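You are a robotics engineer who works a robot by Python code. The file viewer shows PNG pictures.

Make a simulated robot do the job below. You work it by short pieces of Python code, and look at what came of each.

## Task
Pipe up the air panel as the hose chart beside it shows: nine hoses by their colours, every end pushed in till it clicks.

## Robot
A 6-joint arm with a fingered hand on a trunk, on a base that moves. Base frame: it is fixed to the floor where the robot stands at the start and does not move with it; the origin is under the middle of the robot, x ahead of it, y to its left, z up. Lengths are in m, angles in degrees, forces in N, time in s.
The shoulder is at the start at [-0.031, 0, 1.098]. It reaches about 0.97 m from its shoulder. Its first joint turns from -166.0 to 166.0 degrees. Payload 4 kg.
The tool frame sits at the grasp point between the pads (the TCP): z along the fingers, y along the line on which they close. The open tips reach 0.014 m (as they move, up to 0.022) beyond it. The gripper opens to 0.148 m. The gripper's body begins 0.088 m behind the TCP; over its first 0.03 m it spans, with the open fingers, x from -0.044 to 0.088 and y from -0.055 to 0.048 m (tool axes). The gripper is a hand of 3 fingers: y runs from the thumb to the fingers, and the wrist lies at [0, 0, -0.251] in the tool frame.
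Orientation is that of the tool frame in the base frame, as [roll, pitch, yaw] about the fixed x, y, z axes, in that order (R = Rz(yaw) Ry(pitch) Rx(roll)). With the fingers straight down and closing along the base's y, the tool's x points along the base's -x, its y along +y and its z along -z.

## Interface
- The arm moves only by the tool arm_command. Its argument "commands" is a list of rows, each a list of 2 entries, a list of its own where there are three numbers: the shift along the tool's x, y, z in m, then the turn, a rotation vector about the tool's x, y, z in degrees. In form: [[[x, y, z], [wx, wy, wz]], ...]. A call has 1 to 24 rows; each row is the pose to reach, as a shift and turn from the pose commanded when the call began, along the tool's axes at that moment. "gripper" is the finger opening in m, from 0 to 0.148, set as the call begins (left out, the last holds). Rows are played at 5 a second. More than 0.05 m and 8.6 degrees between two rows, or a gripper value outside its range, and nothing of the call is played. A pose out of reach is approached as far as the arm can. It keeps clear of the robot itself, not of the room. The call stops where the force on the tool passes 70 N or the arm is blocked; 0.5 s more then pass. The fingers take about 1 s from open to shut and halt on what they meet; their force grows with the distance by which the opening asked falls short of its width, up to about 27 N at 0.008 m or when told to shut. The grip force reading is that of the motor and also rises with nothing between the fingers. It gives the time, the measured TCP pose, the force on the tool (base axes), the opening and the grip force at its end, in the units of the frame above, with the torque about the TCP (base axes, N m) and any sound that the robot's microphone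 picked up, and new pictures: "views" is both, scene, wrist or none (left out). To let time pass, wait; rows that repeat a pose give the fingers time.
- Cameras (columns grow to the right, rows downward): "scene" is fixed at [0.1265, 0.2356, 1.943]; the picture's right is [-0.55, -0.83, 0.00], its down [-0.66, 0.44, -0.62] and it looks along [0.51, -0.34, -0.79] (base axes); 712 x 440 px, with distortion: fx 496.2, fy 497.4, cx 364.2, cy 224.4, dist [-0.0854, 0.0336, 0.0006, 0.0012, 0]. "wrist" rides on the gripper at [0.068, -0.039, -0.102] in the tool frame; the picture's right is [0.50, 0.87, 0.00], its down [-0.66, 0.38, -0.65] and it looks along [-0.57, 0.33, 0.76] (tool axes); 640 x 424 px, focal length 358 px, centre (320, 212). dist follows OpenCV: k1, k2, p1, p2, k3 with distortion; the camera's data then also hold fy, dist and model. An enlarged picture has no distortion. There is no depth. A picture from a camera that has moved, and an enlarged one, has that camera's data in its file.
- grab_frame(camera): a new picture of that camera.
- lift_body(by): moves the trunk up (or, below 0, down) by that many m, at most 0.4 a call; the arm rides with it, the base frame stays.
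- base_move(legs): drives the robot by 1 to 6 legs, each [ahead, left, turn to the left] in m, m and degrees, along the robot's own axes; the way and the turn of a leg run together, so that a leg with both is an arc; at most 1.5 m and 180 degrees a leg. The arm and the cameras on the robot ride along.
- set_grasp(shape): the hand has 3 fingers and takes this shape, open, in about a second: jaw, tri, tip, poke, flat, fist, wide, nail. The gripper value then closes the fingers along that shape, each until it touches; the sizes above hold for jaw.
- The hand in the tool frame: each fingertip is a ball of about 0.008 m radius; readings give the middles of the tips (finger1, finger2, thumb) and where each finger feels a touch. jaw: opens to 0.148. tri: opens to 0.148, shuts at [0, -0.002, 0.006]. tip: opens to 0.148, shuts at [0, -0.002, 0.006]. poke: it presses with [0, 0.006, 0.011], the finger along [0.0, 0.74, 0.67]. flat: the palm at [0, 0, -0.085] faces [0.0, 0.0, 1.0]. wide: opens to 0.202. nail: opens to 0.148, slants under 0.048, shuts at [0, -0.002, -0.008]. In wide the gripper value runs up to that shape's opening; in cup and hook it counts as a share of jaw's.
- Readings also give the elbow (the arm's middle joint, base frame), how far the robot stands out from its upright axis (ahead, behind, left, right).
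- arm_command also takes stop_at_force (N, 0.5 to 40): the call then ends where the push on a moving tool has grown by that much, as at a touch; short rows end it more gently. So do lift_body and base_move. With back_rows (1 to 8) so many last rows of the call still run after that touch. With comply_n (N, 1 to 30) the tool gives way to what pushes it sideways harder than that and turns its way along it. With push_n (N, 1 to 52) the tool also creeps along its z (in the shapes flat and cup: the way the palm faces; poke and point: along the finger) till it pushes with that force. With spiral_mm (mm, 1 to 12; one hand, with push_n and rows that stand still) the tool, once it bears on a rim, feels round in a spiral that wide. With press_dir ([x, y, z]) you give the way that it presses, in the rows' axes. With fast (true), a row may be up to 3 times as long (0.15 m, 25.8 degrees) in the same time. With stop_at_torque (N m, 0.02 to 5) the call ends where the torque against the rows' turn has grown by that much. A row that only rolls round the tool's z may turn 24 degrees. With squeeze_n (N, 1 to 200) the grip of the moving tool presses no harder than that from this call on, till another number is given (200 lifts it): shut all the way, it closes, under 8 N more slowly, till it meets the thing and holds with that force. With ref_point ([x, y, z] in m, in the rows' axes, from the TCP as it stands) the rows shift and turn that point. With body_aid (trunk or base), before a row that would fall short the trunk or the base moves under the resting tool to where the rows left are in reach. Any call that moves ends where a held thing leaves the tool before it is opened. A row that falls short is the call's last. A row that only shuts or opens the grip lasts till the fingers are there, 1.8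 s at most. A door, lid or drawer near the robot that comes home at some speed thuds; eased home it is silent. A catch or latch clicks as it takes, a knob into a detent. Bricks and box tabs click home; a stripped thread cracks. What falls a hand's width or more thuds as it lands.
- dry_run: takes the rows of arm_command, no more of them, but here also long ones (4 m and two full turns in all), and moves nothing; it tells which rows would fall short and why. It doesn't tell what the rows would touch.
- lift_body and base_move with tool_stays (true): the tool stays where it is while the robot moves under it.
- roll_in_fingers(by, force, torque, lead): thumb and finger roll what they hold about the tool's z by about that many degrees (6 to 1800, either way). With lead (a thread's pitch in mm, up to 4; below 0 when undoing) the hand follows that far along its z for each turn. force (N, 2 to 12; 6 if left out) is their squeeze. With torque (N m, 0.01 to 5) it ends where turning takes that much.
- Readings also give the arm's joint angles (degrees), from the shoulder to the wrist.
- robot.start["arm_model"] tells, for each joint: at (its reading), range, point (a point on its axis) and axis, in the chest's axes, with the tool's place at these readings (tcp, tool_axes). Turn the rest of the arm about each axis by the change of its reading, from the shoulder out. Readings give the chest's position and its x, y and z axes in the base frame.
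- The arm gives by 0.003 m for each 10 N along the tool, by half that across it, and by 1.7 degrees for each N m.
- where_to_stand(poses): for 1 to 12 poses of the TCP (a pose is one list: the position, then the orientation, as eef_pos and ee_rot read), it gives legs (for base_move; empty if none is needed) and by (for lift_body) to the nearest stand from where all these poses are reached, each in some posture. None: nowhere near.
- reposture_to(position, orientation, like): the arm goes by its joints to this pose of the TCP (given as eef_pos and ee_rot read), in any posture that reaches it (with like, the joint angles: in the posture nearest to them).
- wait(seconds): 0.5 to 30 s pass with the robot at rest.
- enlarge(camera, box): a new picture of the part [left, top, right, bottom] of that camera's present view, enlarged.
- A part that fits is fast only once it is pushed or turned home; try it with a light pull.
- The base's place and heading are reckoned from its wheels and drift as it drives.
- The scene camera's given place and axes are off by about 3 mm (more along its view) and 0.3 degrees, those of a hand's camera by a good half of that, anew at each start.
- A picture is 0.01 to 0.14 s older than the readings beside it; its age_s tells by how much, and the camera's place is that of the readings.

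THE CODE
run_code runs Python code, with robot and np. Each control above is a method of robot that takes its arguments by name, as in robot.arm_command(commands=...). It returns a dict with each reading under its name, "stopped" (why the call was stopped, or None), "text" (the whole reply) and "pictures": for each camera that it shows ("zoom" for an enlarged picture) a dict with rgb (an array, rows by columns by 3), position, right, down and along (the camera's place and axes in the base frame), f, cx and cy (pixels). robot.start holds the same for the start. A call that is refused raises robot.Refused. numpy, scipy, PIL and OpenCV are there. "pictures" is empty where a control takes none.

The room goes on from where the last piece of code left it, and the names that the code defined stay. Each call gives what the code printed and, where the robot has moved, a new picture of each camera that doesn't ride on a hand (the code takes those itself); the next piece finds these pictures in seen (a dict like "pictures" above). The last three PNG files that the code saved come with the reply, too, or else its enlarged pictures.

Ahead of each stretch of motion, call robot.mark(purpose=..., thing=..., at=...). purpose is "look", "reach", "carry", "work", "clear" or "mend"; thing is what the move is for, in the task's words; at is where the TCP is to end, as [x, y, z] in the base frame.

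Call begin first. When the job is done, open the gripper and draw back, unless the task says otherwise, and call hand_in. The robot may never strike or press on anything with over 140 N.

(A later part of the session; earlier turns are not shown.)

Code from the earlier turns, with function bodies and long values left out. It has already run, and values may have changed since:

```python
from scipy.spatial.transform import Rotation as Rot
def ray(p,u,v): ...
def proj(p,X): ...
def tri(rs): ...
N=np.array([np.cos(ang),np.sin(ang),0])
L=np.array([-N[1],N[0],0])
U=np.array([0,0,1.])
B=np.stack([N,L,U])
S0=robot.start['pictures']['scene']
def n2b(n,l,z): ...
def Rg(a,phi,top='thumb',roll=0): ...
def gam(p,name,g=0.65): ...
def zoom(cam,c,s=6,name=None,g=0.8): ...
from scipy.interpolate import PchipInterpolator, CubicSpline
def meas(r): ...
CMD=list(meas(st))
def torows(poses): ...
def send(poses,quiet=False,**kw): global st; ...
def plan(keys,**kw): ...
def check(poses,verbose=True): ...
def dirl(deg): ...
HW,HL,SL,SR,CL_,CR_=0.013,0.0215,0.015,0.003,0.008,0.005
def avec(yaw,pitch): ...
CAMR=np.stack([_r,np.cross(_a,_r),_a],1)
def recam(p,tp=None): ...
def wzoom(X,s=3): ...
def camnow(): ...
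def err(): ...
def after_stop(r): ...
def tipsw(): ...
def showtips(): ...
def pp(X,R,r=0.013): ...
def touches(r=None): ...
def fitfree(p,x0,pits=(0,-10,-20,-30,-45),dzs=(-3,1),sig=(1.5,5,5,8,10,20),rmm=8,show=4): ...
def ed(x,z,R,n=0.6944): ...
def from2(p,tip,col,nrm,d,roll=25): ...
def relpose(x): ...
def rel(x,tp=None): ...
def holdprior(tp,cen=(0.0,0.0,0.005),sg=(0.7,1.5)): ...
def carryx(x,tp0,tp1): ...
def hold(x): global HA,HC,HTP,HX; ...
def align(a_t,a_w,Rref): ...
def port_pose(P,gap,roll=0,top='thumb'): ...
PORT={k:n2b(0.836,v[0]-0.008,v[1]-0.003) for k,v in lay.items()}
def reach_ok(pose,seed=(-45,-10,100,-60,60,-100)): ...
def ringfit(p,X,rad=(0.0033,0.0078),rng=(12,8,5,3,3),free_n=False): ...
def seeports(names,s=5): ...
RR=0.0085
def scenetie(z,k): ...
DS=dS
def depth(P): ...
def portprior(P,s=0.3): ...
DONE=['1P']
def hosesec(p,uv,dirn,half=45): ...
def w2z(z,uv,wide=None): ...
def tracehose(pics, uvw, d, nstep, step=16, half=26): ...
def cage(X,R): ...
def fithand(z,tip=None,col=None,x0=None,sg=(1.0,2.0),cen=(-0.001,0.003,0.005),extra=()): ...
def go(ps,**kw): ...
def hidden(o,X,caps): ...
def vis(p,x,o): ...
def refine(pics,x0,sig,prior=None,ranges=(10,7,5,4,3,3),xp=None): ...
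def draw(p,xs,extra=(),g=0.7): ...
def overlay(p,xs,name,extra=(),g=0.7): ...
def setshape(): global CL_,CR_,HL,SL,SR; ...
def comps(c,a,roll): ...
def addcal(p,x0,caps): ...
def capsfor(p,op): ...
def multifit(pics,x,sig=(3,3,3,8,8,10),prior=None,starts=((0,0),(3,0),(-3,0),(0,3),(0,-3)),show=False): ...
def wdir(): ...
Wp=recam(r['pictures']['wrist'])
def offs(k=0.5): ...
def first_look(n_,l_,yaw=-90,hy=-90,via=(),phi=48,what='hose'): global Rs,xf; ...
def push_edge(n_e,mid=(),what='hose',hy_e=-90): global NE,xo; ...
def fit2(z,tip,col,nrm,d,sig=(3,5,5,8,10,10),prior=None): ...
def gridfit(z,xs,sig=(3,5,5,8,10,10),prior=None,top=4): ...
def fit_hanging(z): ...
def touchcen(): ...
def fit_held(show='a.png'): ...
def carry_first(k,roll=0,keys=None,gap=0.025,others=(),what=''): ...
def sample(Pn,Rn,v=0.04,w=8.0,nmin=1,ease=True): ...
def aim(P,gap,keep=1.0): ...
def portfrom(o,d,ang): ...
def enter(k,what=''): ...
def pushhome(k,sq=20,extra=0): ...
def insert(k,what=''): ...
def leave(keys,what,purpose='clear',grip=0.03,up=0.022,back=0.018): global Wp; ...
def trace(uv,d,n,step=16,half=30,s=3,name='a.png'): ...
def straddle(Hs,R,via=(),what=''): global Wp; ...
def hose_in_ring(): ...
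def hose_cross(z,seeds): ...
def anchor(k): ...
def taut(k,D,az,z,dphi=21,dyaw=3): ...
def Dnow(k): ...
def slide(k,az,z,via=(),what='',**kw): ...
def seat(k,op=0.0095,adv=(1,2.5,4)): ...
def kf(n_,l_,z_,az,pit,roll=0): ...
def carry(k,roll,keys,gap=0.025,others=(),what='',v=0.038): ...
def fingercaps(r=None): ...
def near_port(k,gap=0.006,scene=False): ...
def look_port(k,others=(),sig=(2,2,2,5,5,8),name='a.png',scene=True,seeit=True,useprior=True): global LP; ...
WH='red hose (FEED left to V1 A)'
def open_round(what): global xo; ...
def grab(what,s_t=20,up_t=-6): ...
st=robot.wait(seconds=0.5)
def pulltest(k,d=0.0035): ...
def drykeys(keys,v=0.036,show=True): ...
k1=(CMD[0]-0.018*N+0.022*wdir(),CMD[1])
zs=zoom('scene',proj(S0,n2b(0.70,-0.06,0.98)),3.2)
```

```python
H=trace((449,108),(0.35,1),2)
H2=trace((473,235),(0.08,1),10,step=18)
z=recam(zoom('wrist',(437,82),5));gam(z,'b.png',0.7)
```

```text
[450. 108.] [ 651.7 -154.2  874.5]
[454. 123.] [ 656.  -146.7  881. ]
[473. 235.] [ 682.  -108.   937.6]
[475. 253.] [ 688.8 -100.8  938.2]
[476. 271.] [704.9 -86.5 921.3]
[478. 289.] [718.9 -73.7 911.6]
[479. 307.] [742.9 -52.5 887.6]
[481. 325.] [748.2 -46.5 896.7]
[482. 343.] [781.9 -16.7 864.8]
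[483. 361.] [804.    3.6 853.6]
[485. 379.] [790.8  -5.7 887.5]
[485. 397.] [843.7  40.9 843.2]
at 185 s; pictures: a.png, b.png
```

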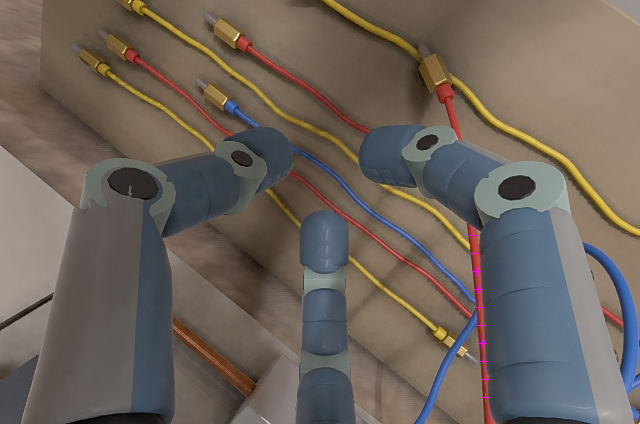

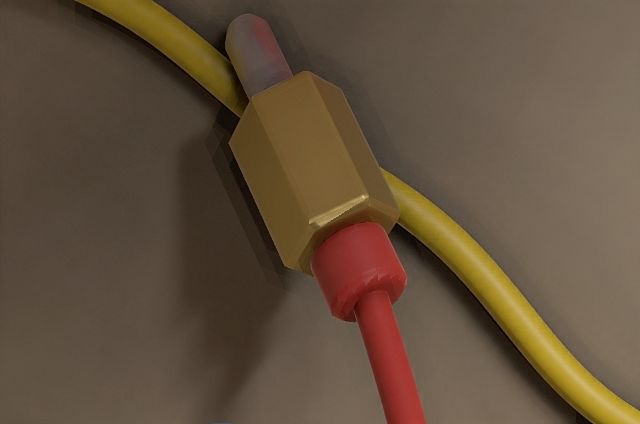

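```python
zs=zoom('scene',proj(S0,n2b(0.69,-0.09,0.95)),6);gam(zs,'b.png',0.7)
def cross_scene(zs,uvs,poly):
    # poly: rough pixels of the hose in the scene zoom; refined, then crossed with wrist rays
    cam=camnow();P_=[]
    poly=np.array(poly,float)
    for i,u in enumerate(poly):
        d=poly[min(i+1,len(poly)-1)]-poly[max(i-1,0)]
        try: P_.append(hosesec(zs,u,d,14)[3])
        except Exception as ex: P_.append(u)
    P_=np.array(P_);tt=np.r_[0,np.cumsum(np.linalg.norm(np.diff(P_,axis=0),axis=1))]
    C=PchipInterpolator(tt,P_)(np.linspace(0,tt[-1],400));out=[]
    for uv in uvs:
        o,r0=ray(cam,*uv);best=min(((tri([(o,r0),ray(zs,*c)])) for c in C),key=lambda b:b[1][0]);out.append(best[0]);print(uv,np.round(B@best[0]*1000,1),round(best[1][0]*1000,2))
    return np.array(out)
print(DS)
```

```text
[ 0.0001 -0.0011  0.0063]
at 185 s; pictures: b.png
```

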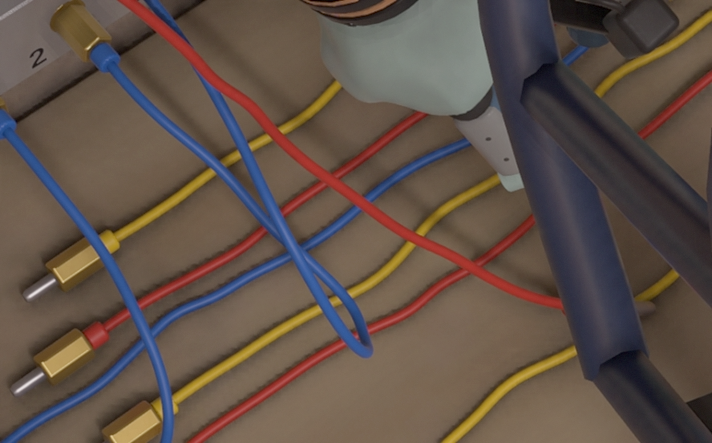

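```python
zs2=dict(zs);zs2['position']=np.array(zs['position'])+DS
poly=[(200,65),(250,105),(300,157),(350,195),(400,230),(450,257),(500,283),(545,301)]
Hh=cross_scene(zs2,[(450,108),(454,123),(473,235),(476,271),(479,307),(482,343)],poly)
```

```text
(450, 108) [ 653.  -153.2  871.9] 1.06
(454, 123) [ 656.2 -146.7  879.7] 0.01
(473, 235) [ 681.9 -107.9  937.5] 0.08
(476, 271) [689.  -99.3 952.9] 0.09
(479, 307) [694.7 -92.1 968. ] 0.06
(482, 343) [700.1 -85.5 981.1] 0.04
at 185 s; pictures: none, as the robot has not moved
```

```python
def straddle2(Hs,u,dphi=28,via=(),what='',hy=None,pre=0.026):
    global Wp
    u=u/np.linalg.norm(u);ub=B@u;az=np.degrees(np.arctan2(ub[1],ub[0]));sl=-np.degrees(np.arcsin(ub[2]))
    R=Rg(dirl(az if hy is None else hy),sl+dphi);w=np.cross(np.cross(u,U),u);w/=np.linalg.norm(w)
    p,_=cage(Hs-0.002*w,R);p=p-offs(0.3);print('az',round(az),'slope',round(sl))
    ps=plan(list(via)+[(p+pre*w-0.006*u,R),(p,R)],v=0.024);check(ps)
    robot.mark(purpose='reach',thing=what,at=p.tolist())
    r=go(ps,gripper=0.03,views='wrist')
    if r is None: return
    print(err());Wp=recam(r['pictures']['wrist']);gam(Wp,'w.png',0.7);return hose_in_ring()
Hs=Hh[1]+0.42*(Hh[2]-Hh[1]);print(np.round(B@Hs*1000))
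z=straddle2(Hs,Hh[1]-Hh[2],what=WH+': its other end')
```

```text
[ 667. -130.  904.]
az -123 slope 51
rows 8 qend [-40.  -1. 100. -13.  80. -20.] margin [118.  79.  46. 134.  16. 124.] min|J6| 80 max step [2. 2. 3. 4. 5. 6.] err 0.0 body max n 0.749 min z 0.986
t 186.6 tcp nlz [ 0.6705 -0.1273  0.9077] F nlz [-0.1  0.7 -0.1] M [-0.02, -0.02, 0.01] w 0.0301 gf 0.1 q [-39.  -0. 100. -13.  80. -20.]
    fingertips: [[0.0192, 0.0102, 0.0057], [-0.0195, 0.0109, 0.0058], [-0.0005, -0.0218, 0.0062]]
    joints allow a turn about the tool's z of: [190.0, -150.0]
meas-cmd mm [ 2.2  1.1 -0.9] deg [ 0.16  0.01 -0.36]
at 187 s; pictures: scene, w.png, a.png
```

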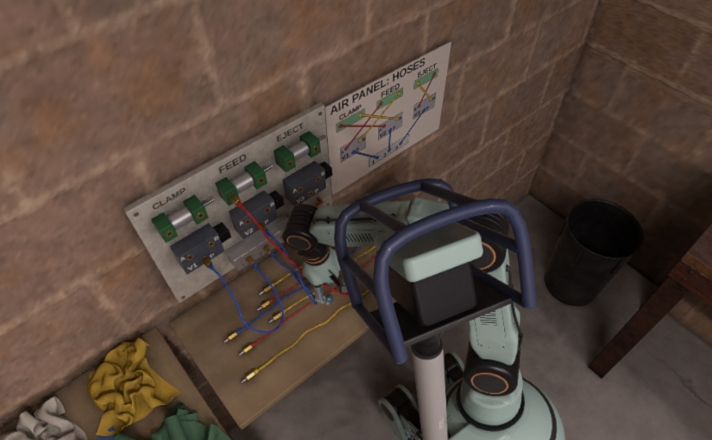

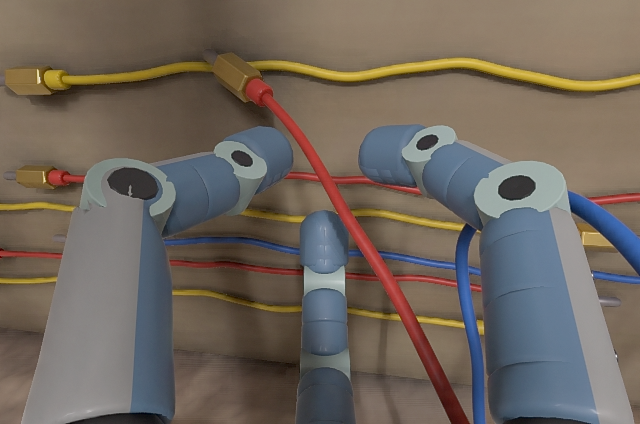

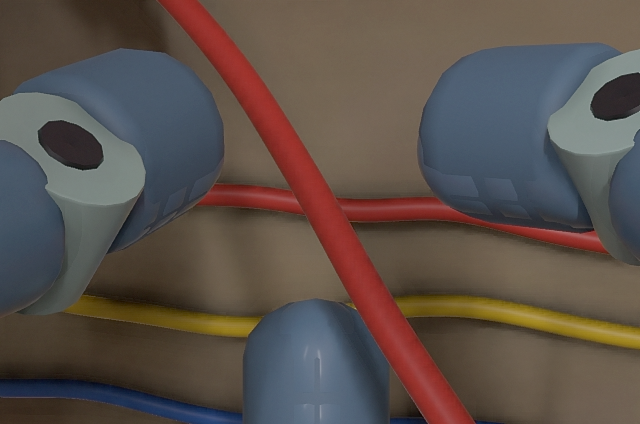

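```python
c=hose_cross(z,[((250,85),(0.6,1)),((290,150),(0.55,1)),((352,262),(0.55,1)),((420,380),(0.55,1))])
def taut(k,D,az,z,dphi=21,dyaw=3,roll=0):
    A=anchor(k);sl=np.degrees(np.arcsin((A[2]-z)/0.403));u=avec(az,-sl)
    return cage(A+D*u,Rot.from_rotvec(np.radians(roll)*u).as_matrix()@Rg(dirl(az+dyaw),sl+dphi))
print(Dnow('FL'))
for ro in (0,-20):
    drykeys([taut('FL',0.385,-120,0.92,roll=ro),taut('FL',0.41,-120,0.92,roll=ro)])
```

```text
[[  2.2 -12.2  23.1]
 [  2.2  -5.9  12.3]
 [  2.4   2.6  -5. ]
 [  4.2   9.6 -22.1]]
at z=6: [ 2.6 -3.4] slope [-0.04 -0.48]
0.3341110856821364
7 [-27.  -4. 105. -25.  88. -37.] minJ1 -39 maxJ6 92 every row is in reach
7 [-23.  -1. 101. -20.  93. -59.] minJ1 -39 maxJ6 97 every row is in reach
at 187 s; pictures: scene
```

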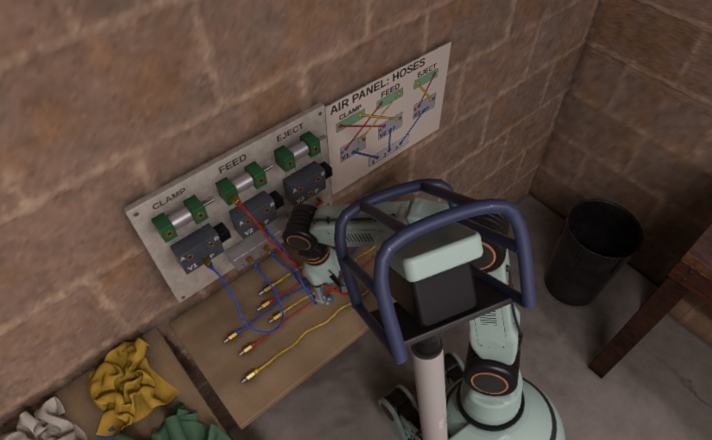

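```python
R=CMD[1];send([(CMD[0]+R@np.array([0.002,-0.001,0]),R)]*2,gripper=0.005,squeeze_n=1.5)
z=slide('FL',az=-120,z=0.925,via=[cage(n2b(0.663,-0.18,0.922),Rg(dirl(-121),72,'thumb',-6))],what=WH+': its other end',roll=-18)
```

```text
t 187.5 tcp nlz [ 0.6684 -0.1278  0.9083] F nlz [ 1.   0.1 -0.3] M [0.04, -0.02, -0.02] w 0.0096 gf 1.5 q [-40.  -1. 100. -13.  80. -20.]
    fingertips: [[0.0103, 0.0057, 0.0056], [-0.0091, 0.0062, 0.0065], [0.0004, -0.0121, 0.005]]
    joints allow a turn about the tool's z of: [190.0, -150.0]
rows 9 qend [-26.   0.  97. -21.  97. -56.] margin [124.  83.  46. 143.  18. 116.] min|J6| 80 max step [2. 0. 1. 2. 3. 5.] err 0.0 body max n 0.797 min z 0.987
D 0.38586000583439445 F [0.5 1.  1.1]
t 190.8 tcp nlz [ 0.6592 -0.2698  0.937 ] F nlz [0.2 1.1 0.5] M [0.01, -0.01, 0.01] w 0.0083 gf 1.5 q [-25.  -0.  98. -20.  96. -56.]
    fingertips: [[0.0092, 0.0052, 0.005], [-0.0086, 0.0048, 0.0055], [0.0001, -0.0111, 0.0045]]
    joints allow a turn about the tool's z of: [220.0, -110.0]
    stopped in row 3: the held thing left the tool; the commanded pose is now the measured one
t 192.2 tcp nlz [ 0.6571 -0.2765  0.9335] F nlz [0.9 1.8 1.8] M [0.07, 0.0, -0.03] w 0.0084 gf 1.2 q [-24.  -1.  99. -21.  95. -57.]
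    fingertips: [[0.009, 0.0061, 0.0042], [-0.0088, 0.0049, 0.0058], [0.0001, -0.0111, 0.0045]]
    touch: [[0.0048, 0.0015, 0.0083], [-0.0025, 0.0021, 0.0077], [0.0006, -0.0084, 0.0103]]
    joints allow a turn about the tool's z of: [230.0, -110.0]
    stopped in row 4: the force on the tool changed by as much as was asked; the commanded pose now lies on the row's line, as far along as the tool got
D 0.3984289228828097
at 192 s; pictures: scene, a.png
```

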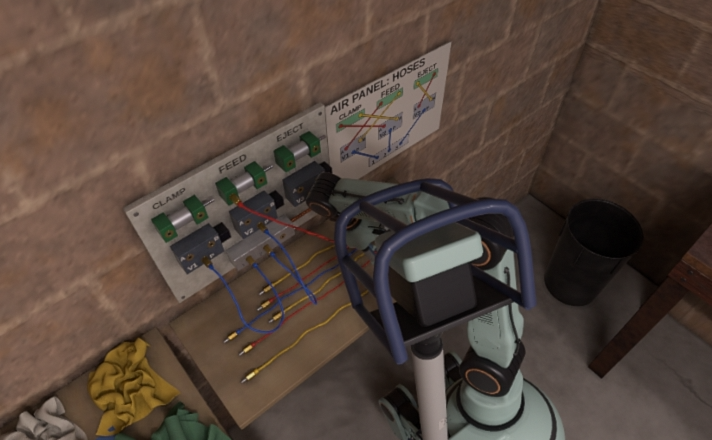

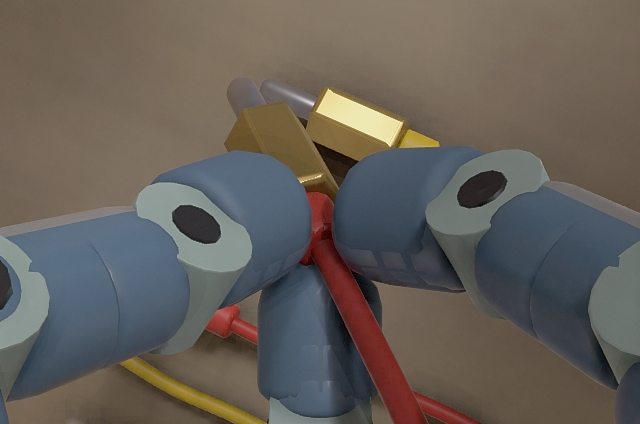

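```python
seat('FL')
r=send([tuple(CMD)]*2,gripper=0.0,squeeze_n=10)
x=fit_held('b.png')
```

```text
t 193.3 tcp nlz [ 0.6569 -0.2798  0.9311] F nlz [0.6 0.8 0.3] M [0.01, 0.0, -0.01] w 0.0098 gf 0.0 q [-24.  -1. 100. -21.  94. -57.]
    fingertips: [[0.0108, 0.007, 0.0059], [-0.0118, 0.0071, 0.0059], [-0.0003, -0.013, 0.0062]]
    touch: [[0.0062, 0.0042, 0.0091], [-0.0065, 0.0035, 0.008], -]
    joints allow a turn about the tool's z of: [230.0, -110.0]
D 0.40225032458503185
t 194.4 tcp nlz [ 0.657  -0.2798  0.9311] F nlz [ 0.1  0.8 -0.1] M [0.06, 0.0, 0.02] w 0.0102 gf 9.1 q [-24.  -1. 100. -21.  94. -57.]
    mean force: [0.04, 0.82, 0.4]
    fingertips: [[0.0101, 0.0049, 0.0054], [-0.0106, 0.006, 0.0054], [-0.0005, -0.0088, 0.004]]
    touch: [[0.0051, 0.0035, 0.0058], [-0.006, 0.004, 0.0056], [-0.0008, -0.0043, 0.006]]
    joints allow a turn about the tool's z of: [230.0, -110.0]
centre [-0.0013  0.0024  0.005 ]
grid 1.02 [ 649.7 -295.2  909.  -113.8  -41.2   28.5] [0.2 0.4 1.7 0.9 0.9 2.7] 0.051
front [-2.2 -5.1 27.4] tip [ -2.9 -10.4  40.9] axis [-0.043 -0.364  0.93 ] off 21.5
at 194 s; pictures: scene, a.png, b.png
```

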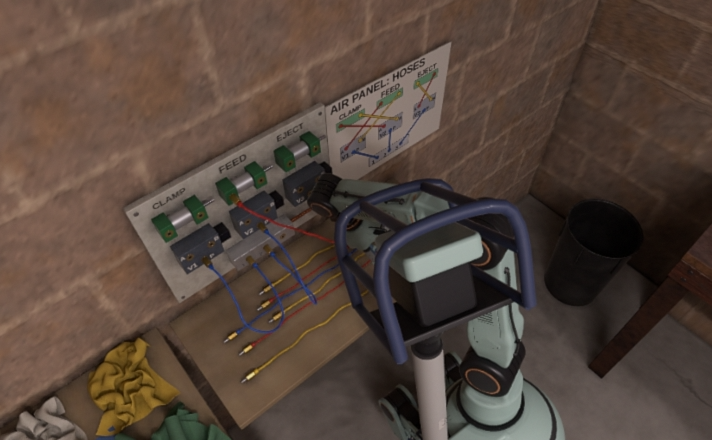

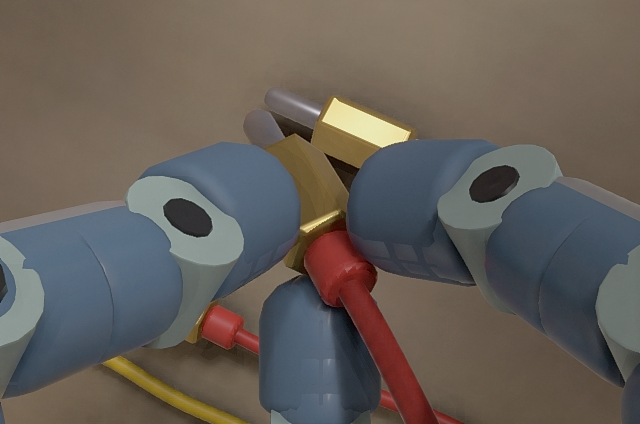

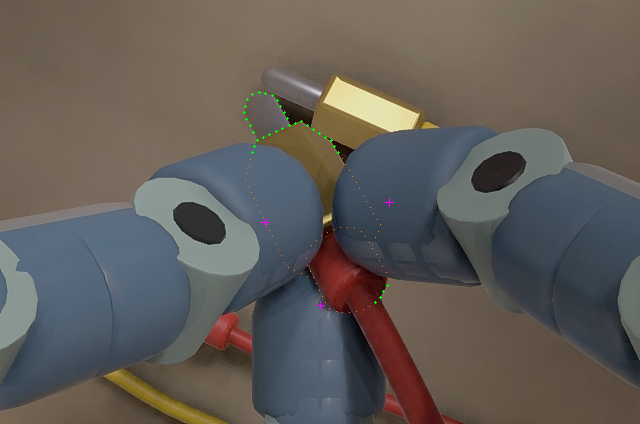

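```python
keys=[kf(0.665,-0.20,1.0,-76,-16,-6),kf(0.675,-0.06,1.06,-28,-3,12),kf(0.725,0.075,1.085,-4,0,28)]
for ro in (30,40):
    drykeys(keys+[port_pose(PORT['1A'],0.025,ro),port_pose(PORT['1A'],-0.018,ro)])
```

```text
21 [-68.   6.  94. -90.  52. -53.] minJ1 -82 maxJ6 107 would fall short: row 13, 14, 15, 16, 17, 18 (row 13: the arm would meet the robot's body; short by 0.007 m and 2.0 degrees; another posture of the ar
21 [-66.   4.  98. -95.  48. -40.] minJ1 -82 maxJ6 107 would fall short: row 13, 14, 15, 16, 17, 18 (row 13: the arm would meet the robot's body; short by 0.008 m and 2.0 degrees; another posture of the ar
at 194 s; pictures: scene
```

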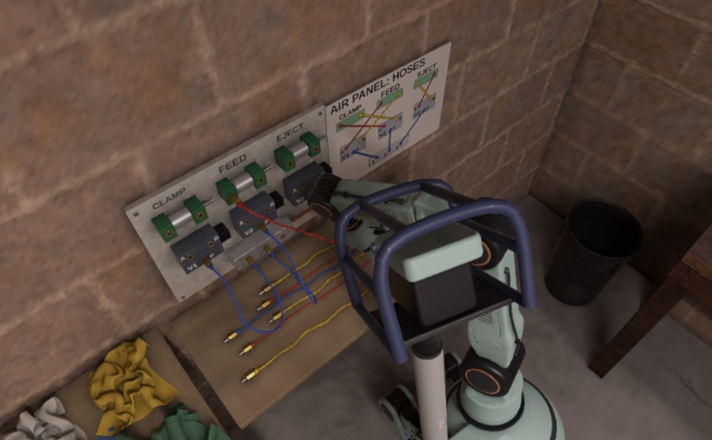

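```python
opts=[[kf(0.67,-0.215,0.995,-66,-14,-4),kf(0.685,-0.08,1.06,-4,-1,16),kf(0.735,0.07,1.085,12,0,32)],
[kf(0.67,-0.215,0.995,-66,-14,-4),kf(0.69,-0.07,1.06,0,0,18),kf(0.745,0.08,1.085,10,0,36)],
[kf(0.67,-0.22,0.995,-62,-12,-4),kf(0.685,-0.07,1.06,6,3,18),kf(0.74,0.08,1.085,16,2,36)]]
for keys in opts:
  for ro in (35,45):
    drykeys(keys+[port_pose(PORT['1A'],0.025,ro),port_pose(PORT['1A'],-0.018,ro)])
```

```text
24 [-67.   5.  96. -92.  50. -47.] minJ1 -75 maxJ6 102 every row is in reach
25 [-66.   4.  99. -97.  46. -33.] minJ1 -75 maxJ6 102 every row is in reach
25 [-67.   5.  96. -92.  50. -47.] minJ1 -73 maxJ6 102 every row is in reach
25 [-66.   4.  99. -97.  46. -33.] minJ1 -73 maxJ6 102 every row is in reach
26 [-67.   5.  96. -92.  50. -47.] minJ1 -73 maxJ6 101 every row is in reach
26 [-66.   4.  99. -97.  46. -33.] minJ1 -73 maxJ6 101 every row is in reach
at 194 s; pictures: scene
```

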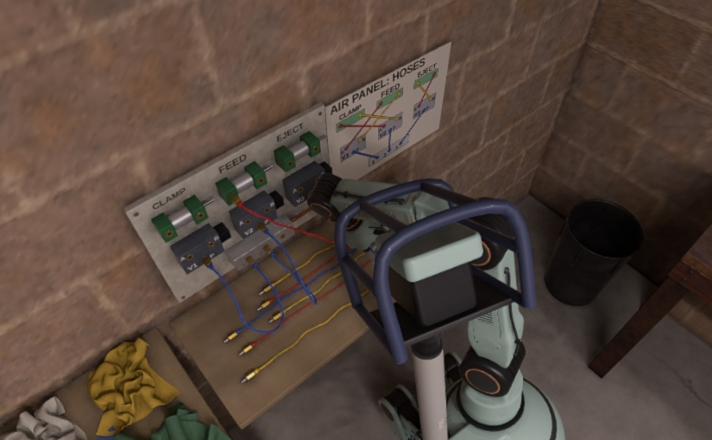

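```python
opts=[[kf(0.675,-0.225,1.05,-60,-14,0),kf(0.705,-0.10,1.18,2,-2,24),kf(0.72,0.02,1.195,20,0,40),kf(0.755,0.10,1.125,8,0,40)],
[kf(0.675,-0.225,1.05,-60,-14,0),kf(0.705,-0.11,1.17,0,0,24),kf(0.715,0.01,1.19,16,6,42),kf(0.755,0.10,1.125,8,2,42)],
[kf(0.675,-0.225,1.05,-60,-14,0),kf(0.70,-0.11,1.17,6,0,24),kf(0.71,0.01,1.19,26,6,42),kf(0.75,0.10,1.125,12,2,42)]]
for keys in opts:
    drykeys(keys+[port_pose(PORT['1A'],0.025,40),port_pose(PORT['1A'],-0.018,40)])
```

```text
26 [-66.   4.  98. -95.  48. -40.] minJ1 -73 maxJ6 103 every row is in reach
27 [-66.   4.  98. -95.  48. -40.] minJ1 -72 maxJ6 103 every row is in reach
28 [-66.   4.  98. -95.  48. -40.] minJ1 -72 maxJ6 103 every row is in reach
at 194 s; pictures: scene
```

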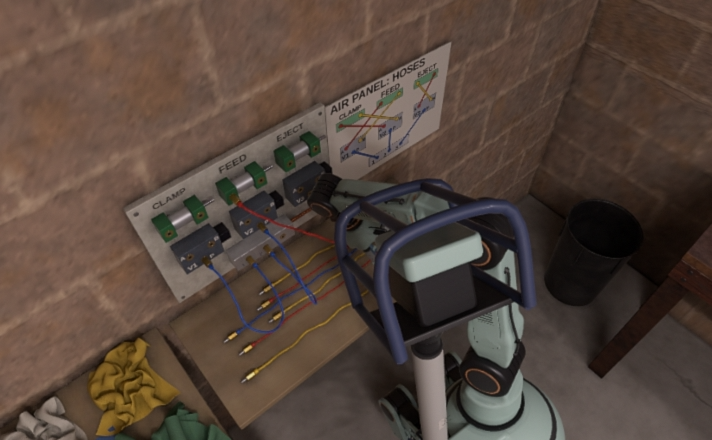

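```python
carry('1A',40,opts[0],others=['1B'],what=WH,v=0.041)
zs=zoom('scene',proj(S0,n2b(0.74,0.04,1.08)),3.5);gam(zs,'b.png',0.7)
```

```text
rows 24 qend [-72.   2. 102. -95.  54. -38.] margin [91. 54. 33. 69. 12. 90.] min|J6| 29 max step [ 5.  7.  3. 10. 10. 13.] err 0.0 body max n 0.784 min z 0.988
t 199.7 tcp nlz [0.7699 0.1104 1.0924] F nlz [-0.5 -0.3 -0.4] M [0.01, -0.01, 0.02] w 0.0088 gf 10.2 q [-72.   2. 103. -94.  54. -38.]
    fingertips: [[0.0084, 0.003, 0.0041], [-0.0121, 0.0052, 0.0048], [-0.0002, -0.0054, 0.0031]]
    touch: [[0.0041, 0.0042, 0.0068], [-0.0062, 0.0035, 0.0053], [-0.0005, -0.0016, 0.0061]]
    joints allow a turn about the tool's z of: [210.0, -130.0]
meas-cmd mm [-1.6 -1.3  0.1] deg [-0.23  0.11 -0.04]
1A [ 838.5  116.1 1087.8] r 9.16 sd 0.41 34
1B [ 838.2   49.2 1072. ] r 26.95 sd 0.61 9
port fit refused
port [ 838.5  115.9 1089. ] tip-port [-24.4   0.2  -0.2] yaw,pitch [-0.5 -1. ] sd [1.3 1.1 0.3 1.8 1.3 5. ] e 0.169
front [-3.6 -4.9 29.8] tip [ -4.  -10.1  43.4] axis [-0.027 -0.359  0.933] off 21.1
at 200 s; pictures: scene, w.png, a.png, b.png
```

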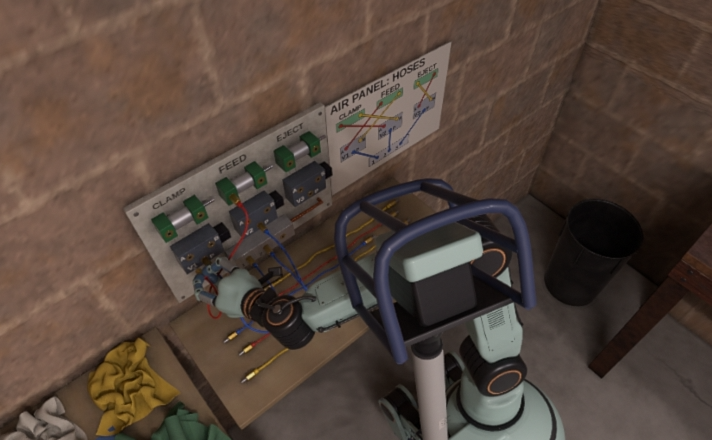

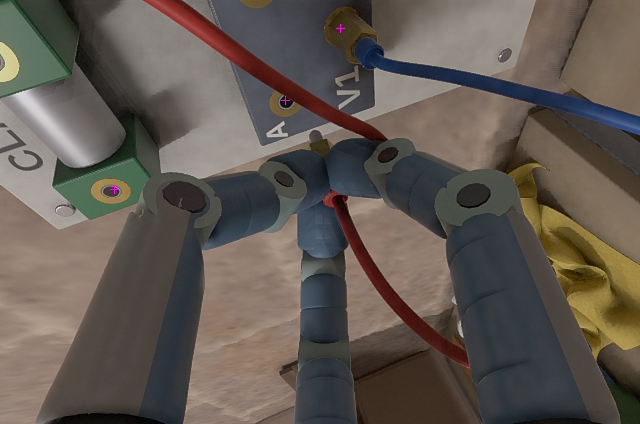

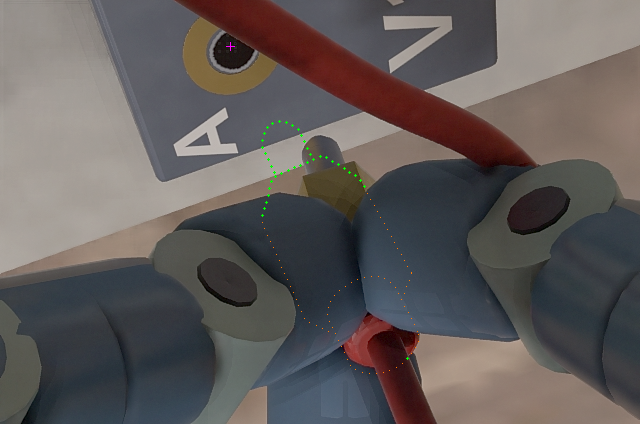

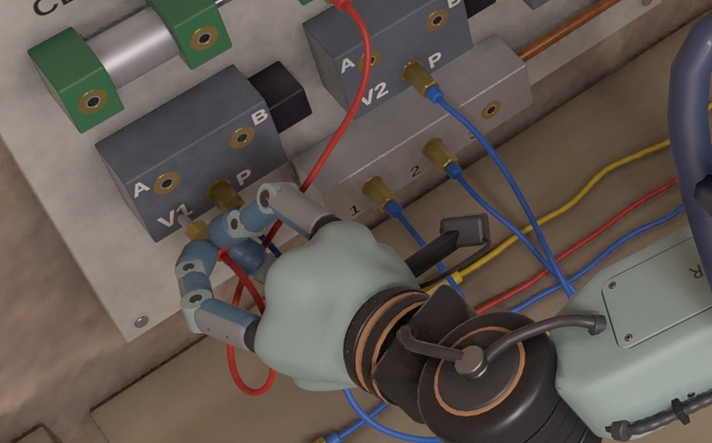

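```python
def fit_held(show='a.png',s_rng=(8,36),ays=(-0.66,-0.58,-0.5,-0.4,-0.3,-0.2,-0.1,0.0,0.1)):
    t,R=meas(st);cen=touchcen()+[-0.0008,0.0005,0];print('centre',cen)
    z=wzoom(t+0.012*R[:,2],2.6);xs=[]
    for s in np.arange(*s_rng,2.):
        for ay in ays:
            for ax in (-0.14,0,0.14):
              for dd in (-0.0012,0.0012):
                a=np.array([ax,ay,np.sqrt(1-ax*ax-ay*ay)]);c=t+R@(cen+dd*CAMR[:,0]+s/1000*a);ab=B@R@a
                xs.append(np.r_[B@c*1000,np.degrees(np.arctan2(ab[1],ab[0])),np.degrees(np.arcsin(ab[2])),15])
    x=gridfit(z,xs,(4,5,5,12,12,10),holdprior((t,R),cen,(1.5,2.5)));print(rel(x));hold(x);overlay(z,[x],show,tipsw(),0.65);return x
x=fit_held('b.png',(20,36))
look_port('1A',scene=True,seeit=False)
H=trace((190,12),(1,0.7),10,step=22,half=45,name='w.png')
```

```text
centre [-0.0022  0.0047  0.005 ]
grid 0.72 [ 799.5  119.5 1085.1    7.    -8.    28.7] [1.8 1.5 0.4 0.7 0.9 2.9] 0.035
front [-3.6 -0.2 31.7] tip [-4.3 -2.9 46. ] axis [-0.047 -0.188  0.981] off 11.2
port [ 838.5  115.9 1089. ] tip-port [-24.3   5.5  -6. ] yaw,pitch [ 7.  -8.6] sd [0.2 0.2 0.1 0.6 0.6 2.3] e 0.075
front [-3.8 -0.2 32. ] tip [-4.3 -2.8 46.3] axis [-0.039 -0.18   0.983] off 10.6
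[187.  17.] [ 768.5   43.  1113.5]
[205.  30.] [ 767.9   46.1 1111.2]
[222.  43.] [ 768.    49.8 1108.7]
[240.  56.] [ 767.8   53.6 1106. ]
[258.  68.] [ 768.9   58.3 1102.8]
[276.  81.] [ 768.8   62.8 1099.3]
[295.  92.] [ 769.3   68.  1095.3]
[314. 104.] [ 768.1   72.5 1091.2]
[333. 115.] [ 769.8   79.5 1085.9]
[353. 124.] [ 770.8   86.2 1079.6]
at 200 s; pictures: b.png, a.png, w.png
```

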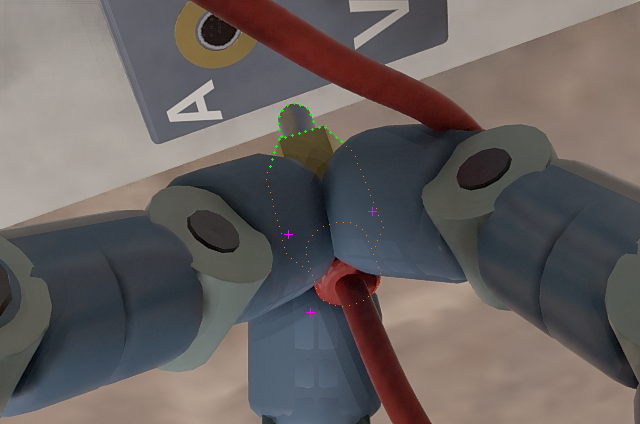

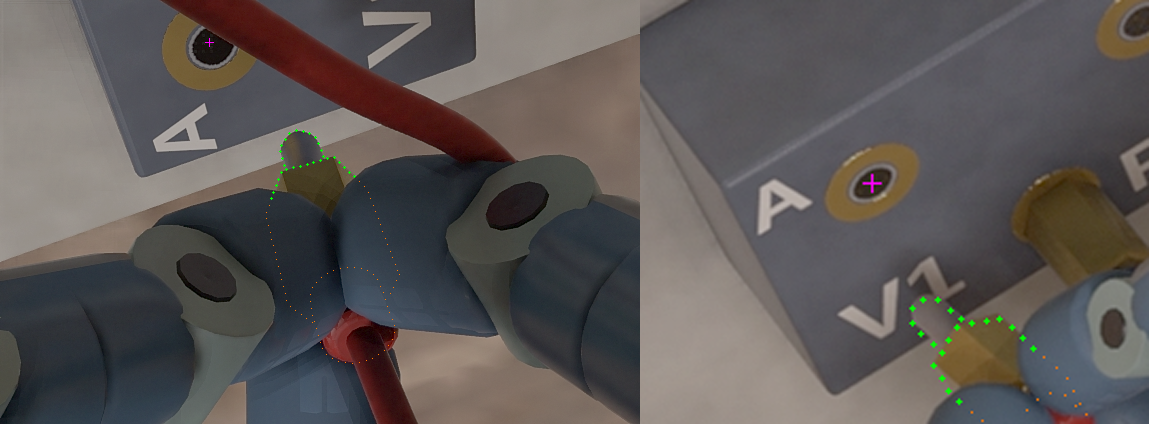

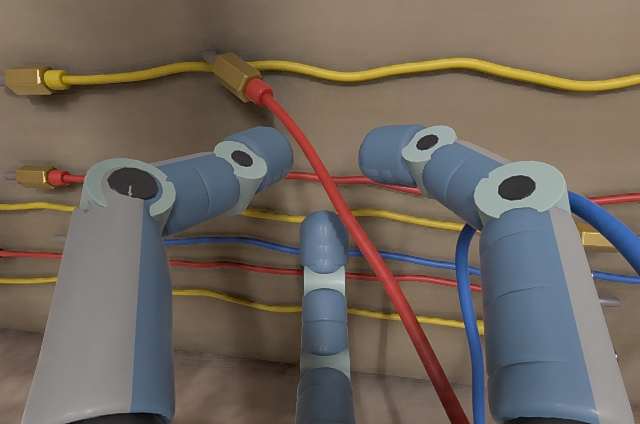

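```python
if drykeys([aim(PORT['1A'],0.007,0.35),aim(PORT['1A'],-0.02,0.35)],v=0.01):
    near_port('1A',gap=0.007,scene=True)
```

```text
7 [ -69.    9.   99. -106.   61.  -28.] minJ1 -73 maxJ6 64 would fall short: row 2, 3, 4, 5, 6, 7 (row 2: the arm would meet the robot's body; short by 0.007 m and 6.0 degrees; another posture of the arm reach
at 200 s; pictures: scene
```

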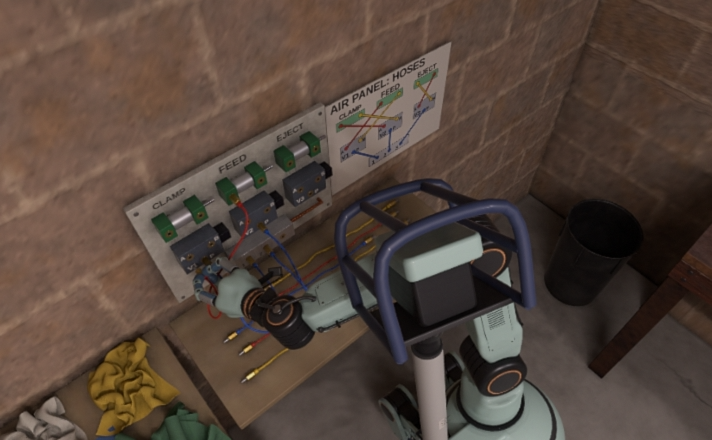

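```python
def aimr(P,gap,dr,keep=0.35):
    t,R=meas(st);R2=Rot.from_rotvec(np.radians(dr)*N).as_matrix()@align(HA,N,R);p2=P-gap*N-R2@(HC+SL*HA)
    return (p2-keep*(t-CMD[0]),R2@R.T@CMD[1])
for dr in (-30,-15,10,20,30,40):
    print(dr,end=' ');drykeys([aimr(PORT['1A'],0.007,dr),aimr(PORT['1A'],-0.02,dr)],v=0.01)
print(robot.dry_run(commands=torows(plan([aim(PORT['1A'],0.007,0.35),aim(PORT['1A'],-0.02,0.35)],v=0.01)))['text'])
```

```text
-30 9 [ -71.   12.   94. -101.   66.  -62.] minJ1 -74 maxJ6 69 would fall short: row 2, 3, 4, 5, 6, 7, 8, 9 (row 2: the arm would meet the robot's body; short by 0.001 m and 7.0 degrees; another posture of the arm
-15 8 [ -70.   10.   97. -103.   63.  -46.] minJ1 -74 maxJ6 66 would fall short: row 2, 3, 4, 5, 6, 7, 8 (row 2: the arm would meet the robot's body; short by 0.002 m and 7.0 degrees; another posture of the arm re
10 7 [ -68.    8.  101. -108.   59.  -16.] minJ1 -72 maxJ6 63 would fall short: row 2, 3, 4, 5, 6 (row 2: the arm would meet the robot's body; short by 0.003 m and 5.0 degrees; another posture of the arm reaches 
20 8 [ -68.    7.  103. -111.   59.   -4.] minJ1 -72 maxJ6 62 would fall short: row 3, 4, 5 (row 3: the arm would meet the robot's body; short by 0.003 m and 6.0 degrees; another posture of the arm reaches the la
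30 9 [ -67.    7.  104. -115.   58.    9.] minJ1 -72 maxJ6 62 would fall short: row 5 (row 5: the arm would meet the robot's body; short by 0.01 m and 7.0 degrees; another posture of the arm reaches the last pose
40 10 [ -67.    7.  105. -118.   59.   21.] minJ1 -72 maxJ6 62 every row is in reach
would fall short: row 2, 3, 4, 5, 6, 7 (row 2: the arm would meet the robot's body; short by 0.007 m and 6.0 degrees; another posture of the arm reaches the last pose; with body_aid the robot looks for a place from which the rows are in reach)
fingertips at the last pose, as now bent (base frame): [[0.796, 0.207, 1.082], [0.795, 0.223, 1.093], [0.797, 0.208, 1.094]]
at 200 s; pictures: scene
```

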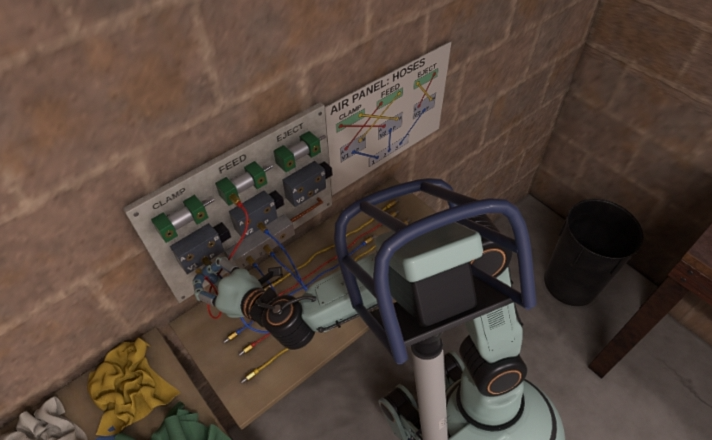

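```python
pre_obs={k:ringfit(wzoom(PORT[k],4),PORT[k]) for k in ['CL']}
print(pre_obs)
cam_before=camnow();Wb=recam(robot.grab_frame(camera='wrist')['pictures']['wrist']);tp_before=meas(st)
robot.mark(purpose='carry',thing=WH+': make room for the arm',at=meas(st)[0].tolist())
st=robot.base_move(legs=[[0,0,12]],tool_stays=True);print(st['text'])
CMD[:]=meas(st)
Wa=recam(robot.grab_frame(camera='wrist')['pictures']['wrist']);gam(Wa,'w.png',0.7)
print(np.round(B@(meas(st)[0]-tp_before[0])*1000,1))
```

```text
{'CL': (array([0.8151, 0.2351, 1.1848]), np.float64(0.008450151103034596), np.float64(0.026625307666436504), np.int64(48))}
clock: 202.1
eef_pos: [0.7544, 0.202, 1.0925]
ee_rot: [-113.5, 40.0, -86.5]
ft_force: [-0.5, -1.0, -0.4]
moment: [0.02, 0.02, -0.02]
gripper_width: 0.0088
grasp_force: 10.0
shape: jaw
fingertips: [[0.0084, 0.003, 0.0041], [-0.0121, 0.0052, 0.0048], [-0.0002, -0.0054, 0.0031]]
touch: [[0.0042, 0.0044, 0.006], [-0.0057, 0.0036, 0.0057], [-0.0011, -0.0016, 0.0065]]
joint angles: [-59.3, -0.7, 0.0, 102.0, -93.5, 52.5, -38.1]
elbow: [0.4335, -0.1996, 1.2431]
trunk travel left (down, up): [-0.039, 0.278]
robot x, y, heading: [0.348, -0.245, 12.3]
stands out: [0.507, 0.313, 0.408, 0.26]
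chest position: [0.3037, -0.2577, 0.8891]
chest axes: [[0.9491, 0.2043, -0.2396], [-0.2105, 0.9776, 0.0001], [0.2342, 0.0504, 0.9709]]
stops so far: 1
[ 3.8 -3.7  0.1]
at 202 s; pictures: scene, w.png
```

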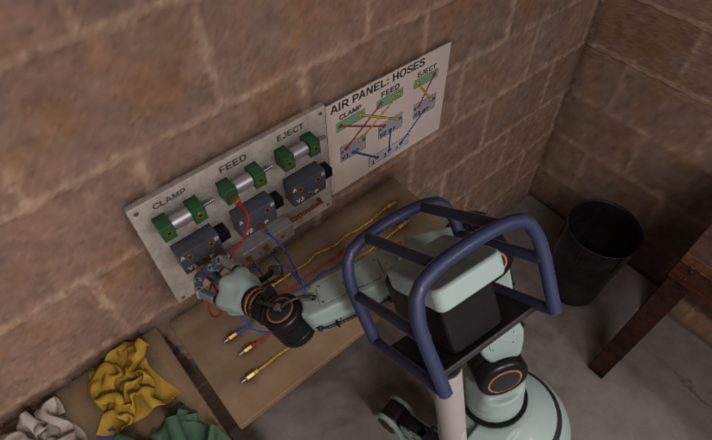

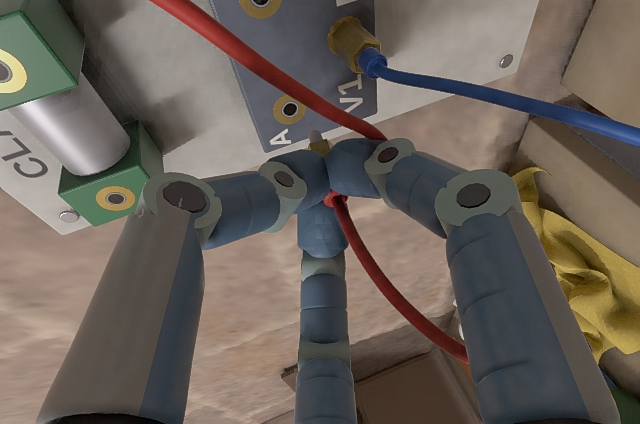

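```python
print('before',np.round(B@pre_obs['CL'][0]*1000,1),pre_obs['CL'][1])
o=seeports(['CL','1A'],4)
for k in o: print(k,np.round(B@portfrom(*o[k][:3])*1000,1),'by size',np.round(B@(o[k][0]+o[k][1]*RR/o[k][2])*1000,1))
print(RR)
look_port('1A',scene=True)
```

```text
before [ 837.9  132.1 1184.8] 0.008450151103034596
CL [ 837.9  130.4 1184.2] r 8.4 sd 0.03 48
1A [ 838.5  115.1 1088.4] r 8.46 sd 0.17 36
CL [ 838.3  130.6 1184.4] by size [ 839.6  131.8 1185. ]
1A [ 838.1  114.8 1088.5] by size [ 839.2  115.6 1088.3]
0.0085
1A [ 838.5  115.1 1088.5] r 8.45 sd 0.28 37
port fit refused
port [ 838.5  115.9 1089. ] tip-port [-20.    1.9  -5.8] yaw,pitch [ 6.6 -7.6] sd [0.2 0.2 0.1 0.6 0.6 2. ] e 0.042
front [-3.9 -0.  32.5] tip [-4.7 -2.8 46.8] axis [-0.05  -0.192  0.98 ] off 11.5
at 202 s; pictures: a.png
```

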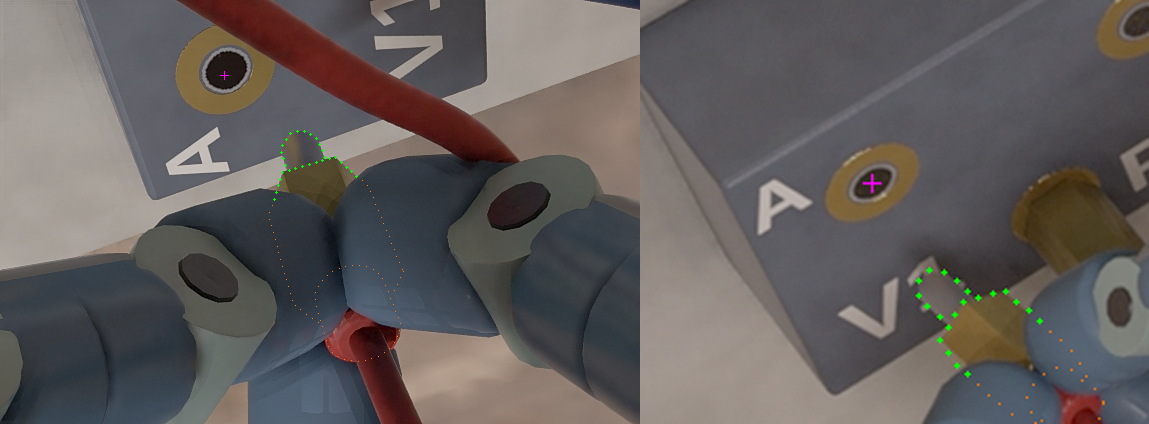

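```python
for k in PORT: PORT[k]=PORT[k]-0.0013*L
PORT['1A']=portfrom(*o['1A'][:3]);PORT['CL']=portfrom(*o['CL'][:3]);DS=DS-0.0013*L
if drykeys([aim(PORT['1A'],0.006,0.35),aim(PORT['1A'],-0.02,0.35)],v=0.01):
    near_port('1A',gap=0.006,scene=True)
```

```text
6 [ -57.    6.   98. -103.   59.  -30.] minJ1 -60 maxJ6 62 every row is in reach
meas-cmd mm [1.  1.9 0.8] deg [0.22 0.17 0.01] w 0.0088 gf 10.0 F [-0.1, -0.2, 0.4]
1A [ 838.1  116.1 1089.1] r 8.43 sd 0.27 38
port fit refused
port [ 838.1  114.8 1088.5] tip-port [-7.5  0.2  0.9] yaw,pitch [-0.  -0.9] sd [0.2 0.1 0.1 0.6 0.6 2.1] e 0.103
front [-2.8 -1.  29.8] tip [-3.4 -3.6 44.1] axis [-0.042 -0.183  0.982] off 10.8
at 203 s; pictures: scene, a.png
```

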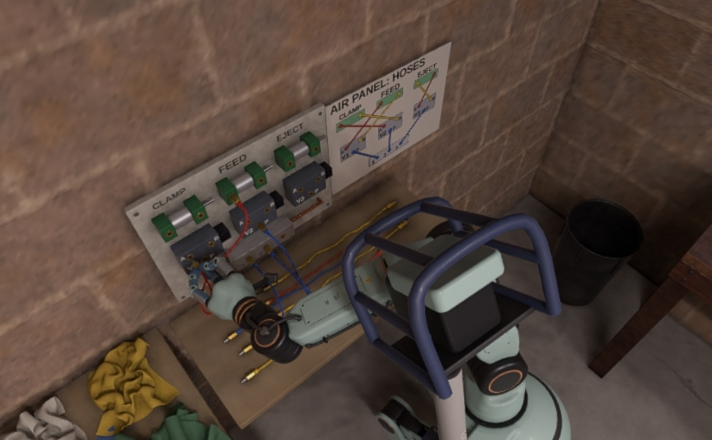

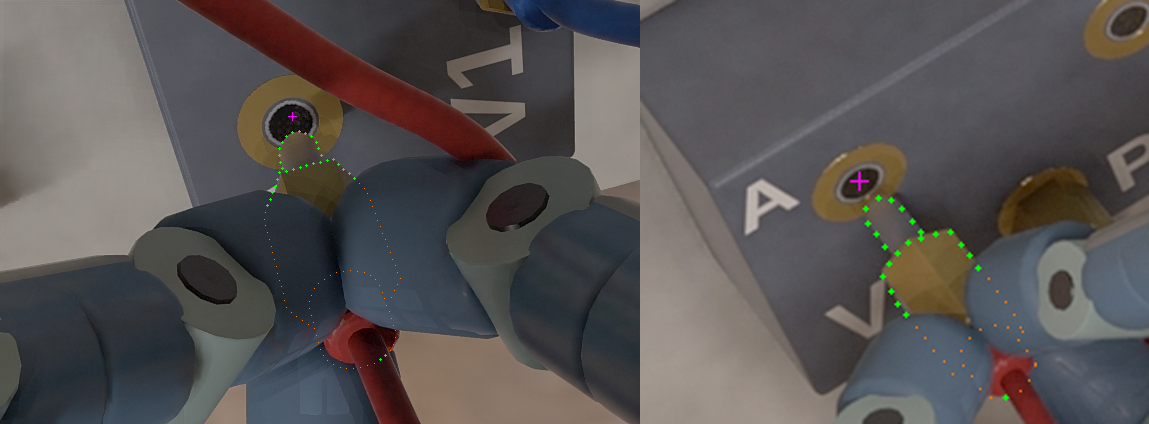

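```python
o=seeports(['1A'],5);PORT['1A']=portfrom(*o['1A'][:3])
look_port('1A',scene=True,seeit=False,name='b.png')
d=depth(PORT['1A'])
if abs(d[1])<2.5 and abs(d[2])<2.5:
    ok=insert('1A',WH);print(ok,DONE)
```

```text
1A [ 838.1  116.1 1089.1] r 8.43 sd 0.31 39
port [ 838.2  116.1 1089.1] tip-port [-6.3 -0.2  0.3] yaw,pitch [-0.2 -0.1] sd [0.2 0.1 0.1 0.5 0.6 1.9] e 0.034
front [-3.4 -0.4 31.1] tip [-4.1 -3.3 45.4] axis [-0.048 -0.196  0.979] off 11.6
entered: tip [3.7 0.1 0.5] F [-0.7 -0.6 -0.9] None
t 206.5 tcp nlz [0.805  0.111  1.0926] F nlz [-19.9  -1.5  -1.3] M [-0.08, 0.22, 0.05] w 0.0089 gf 20.7 q [ -57.    6.   99. -103.   59.  -30.]
    fingertips: [[0.0104, 0.0024, 0.0048], [-0.0105, 0.0065, 0.0033], [0.0007, -0.0033, 0.0022]]
    touch: [[0.0066, 0.0052, 0.0118], [-0.0063, 0.0047, 0.0067], [-0.0005, 0.001, 0.0045]]
    joints allow a turn about the tool's z of: [200.0, -140.0]
tip [12.1  0.2  0.3]
False ['1P', 'M1', '2P', 'M2', 'FL']
at 207 s; pictures: scene, b.png, a.png
```

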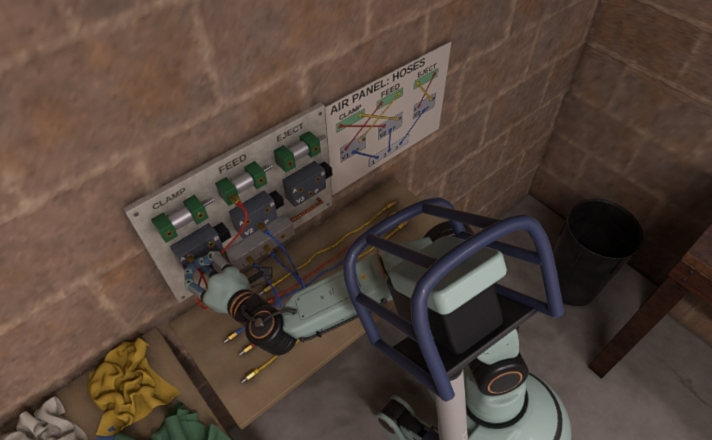

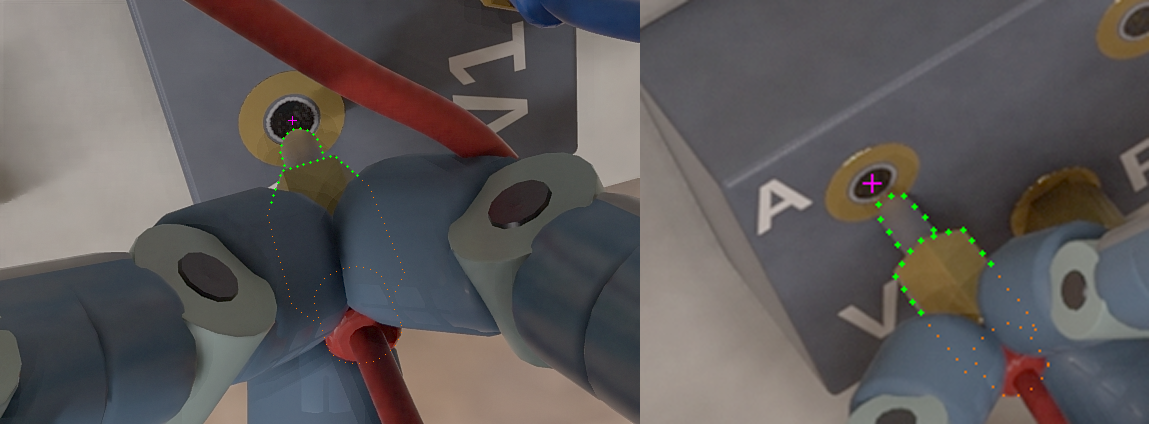

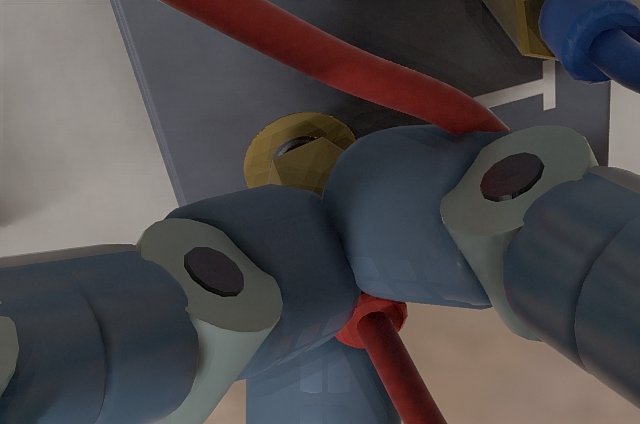

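```python
p0,Rr=CMD[0].copy(),CMD[1].copy()
r=send([(p0+x/1000*N,Rr) for x in (1.2,2.4,3.6,4.8,6)],stop_at_force=12,squeeze_n=24,gripper=0.0);print(depth(PORT['1A']))
z=wzoom(PORT['1A']-0.012*N,3.0);gam(z,'a.png',0.65)
zs=zoom('scene',proj(S0,PORT['1A']-0.03*N),6);gam(zs,'b.png',0.65)
```

```text
t 207.8 tcp nlz [0.8084 0.1113 1.0934] F nlz [-23.1  -2.6  -1.6] M [-0.07, 0.27, 0.09] w 0.0095 gf 23.7 q [ -57.    6.   98. -103.   58.  -30.]
    fingertips: [[0.0104, 0.0024, 0.0048], [-0.0096, 0.0057, 0.0036], [0.0, -0.0024, 0.0011]]
    touch: [[0.0068, 0.0042, 0.0122], [-0.0051, 0.0066, 0.0064], [0.0003, 0.001, 0.0033]]
    joints allow a turn about the tool's z of: [200.0, -140.0]
    heard: snap
[15.5  0.5  1.1]
at 208 s; pictures: scene, a.png, b.png
```

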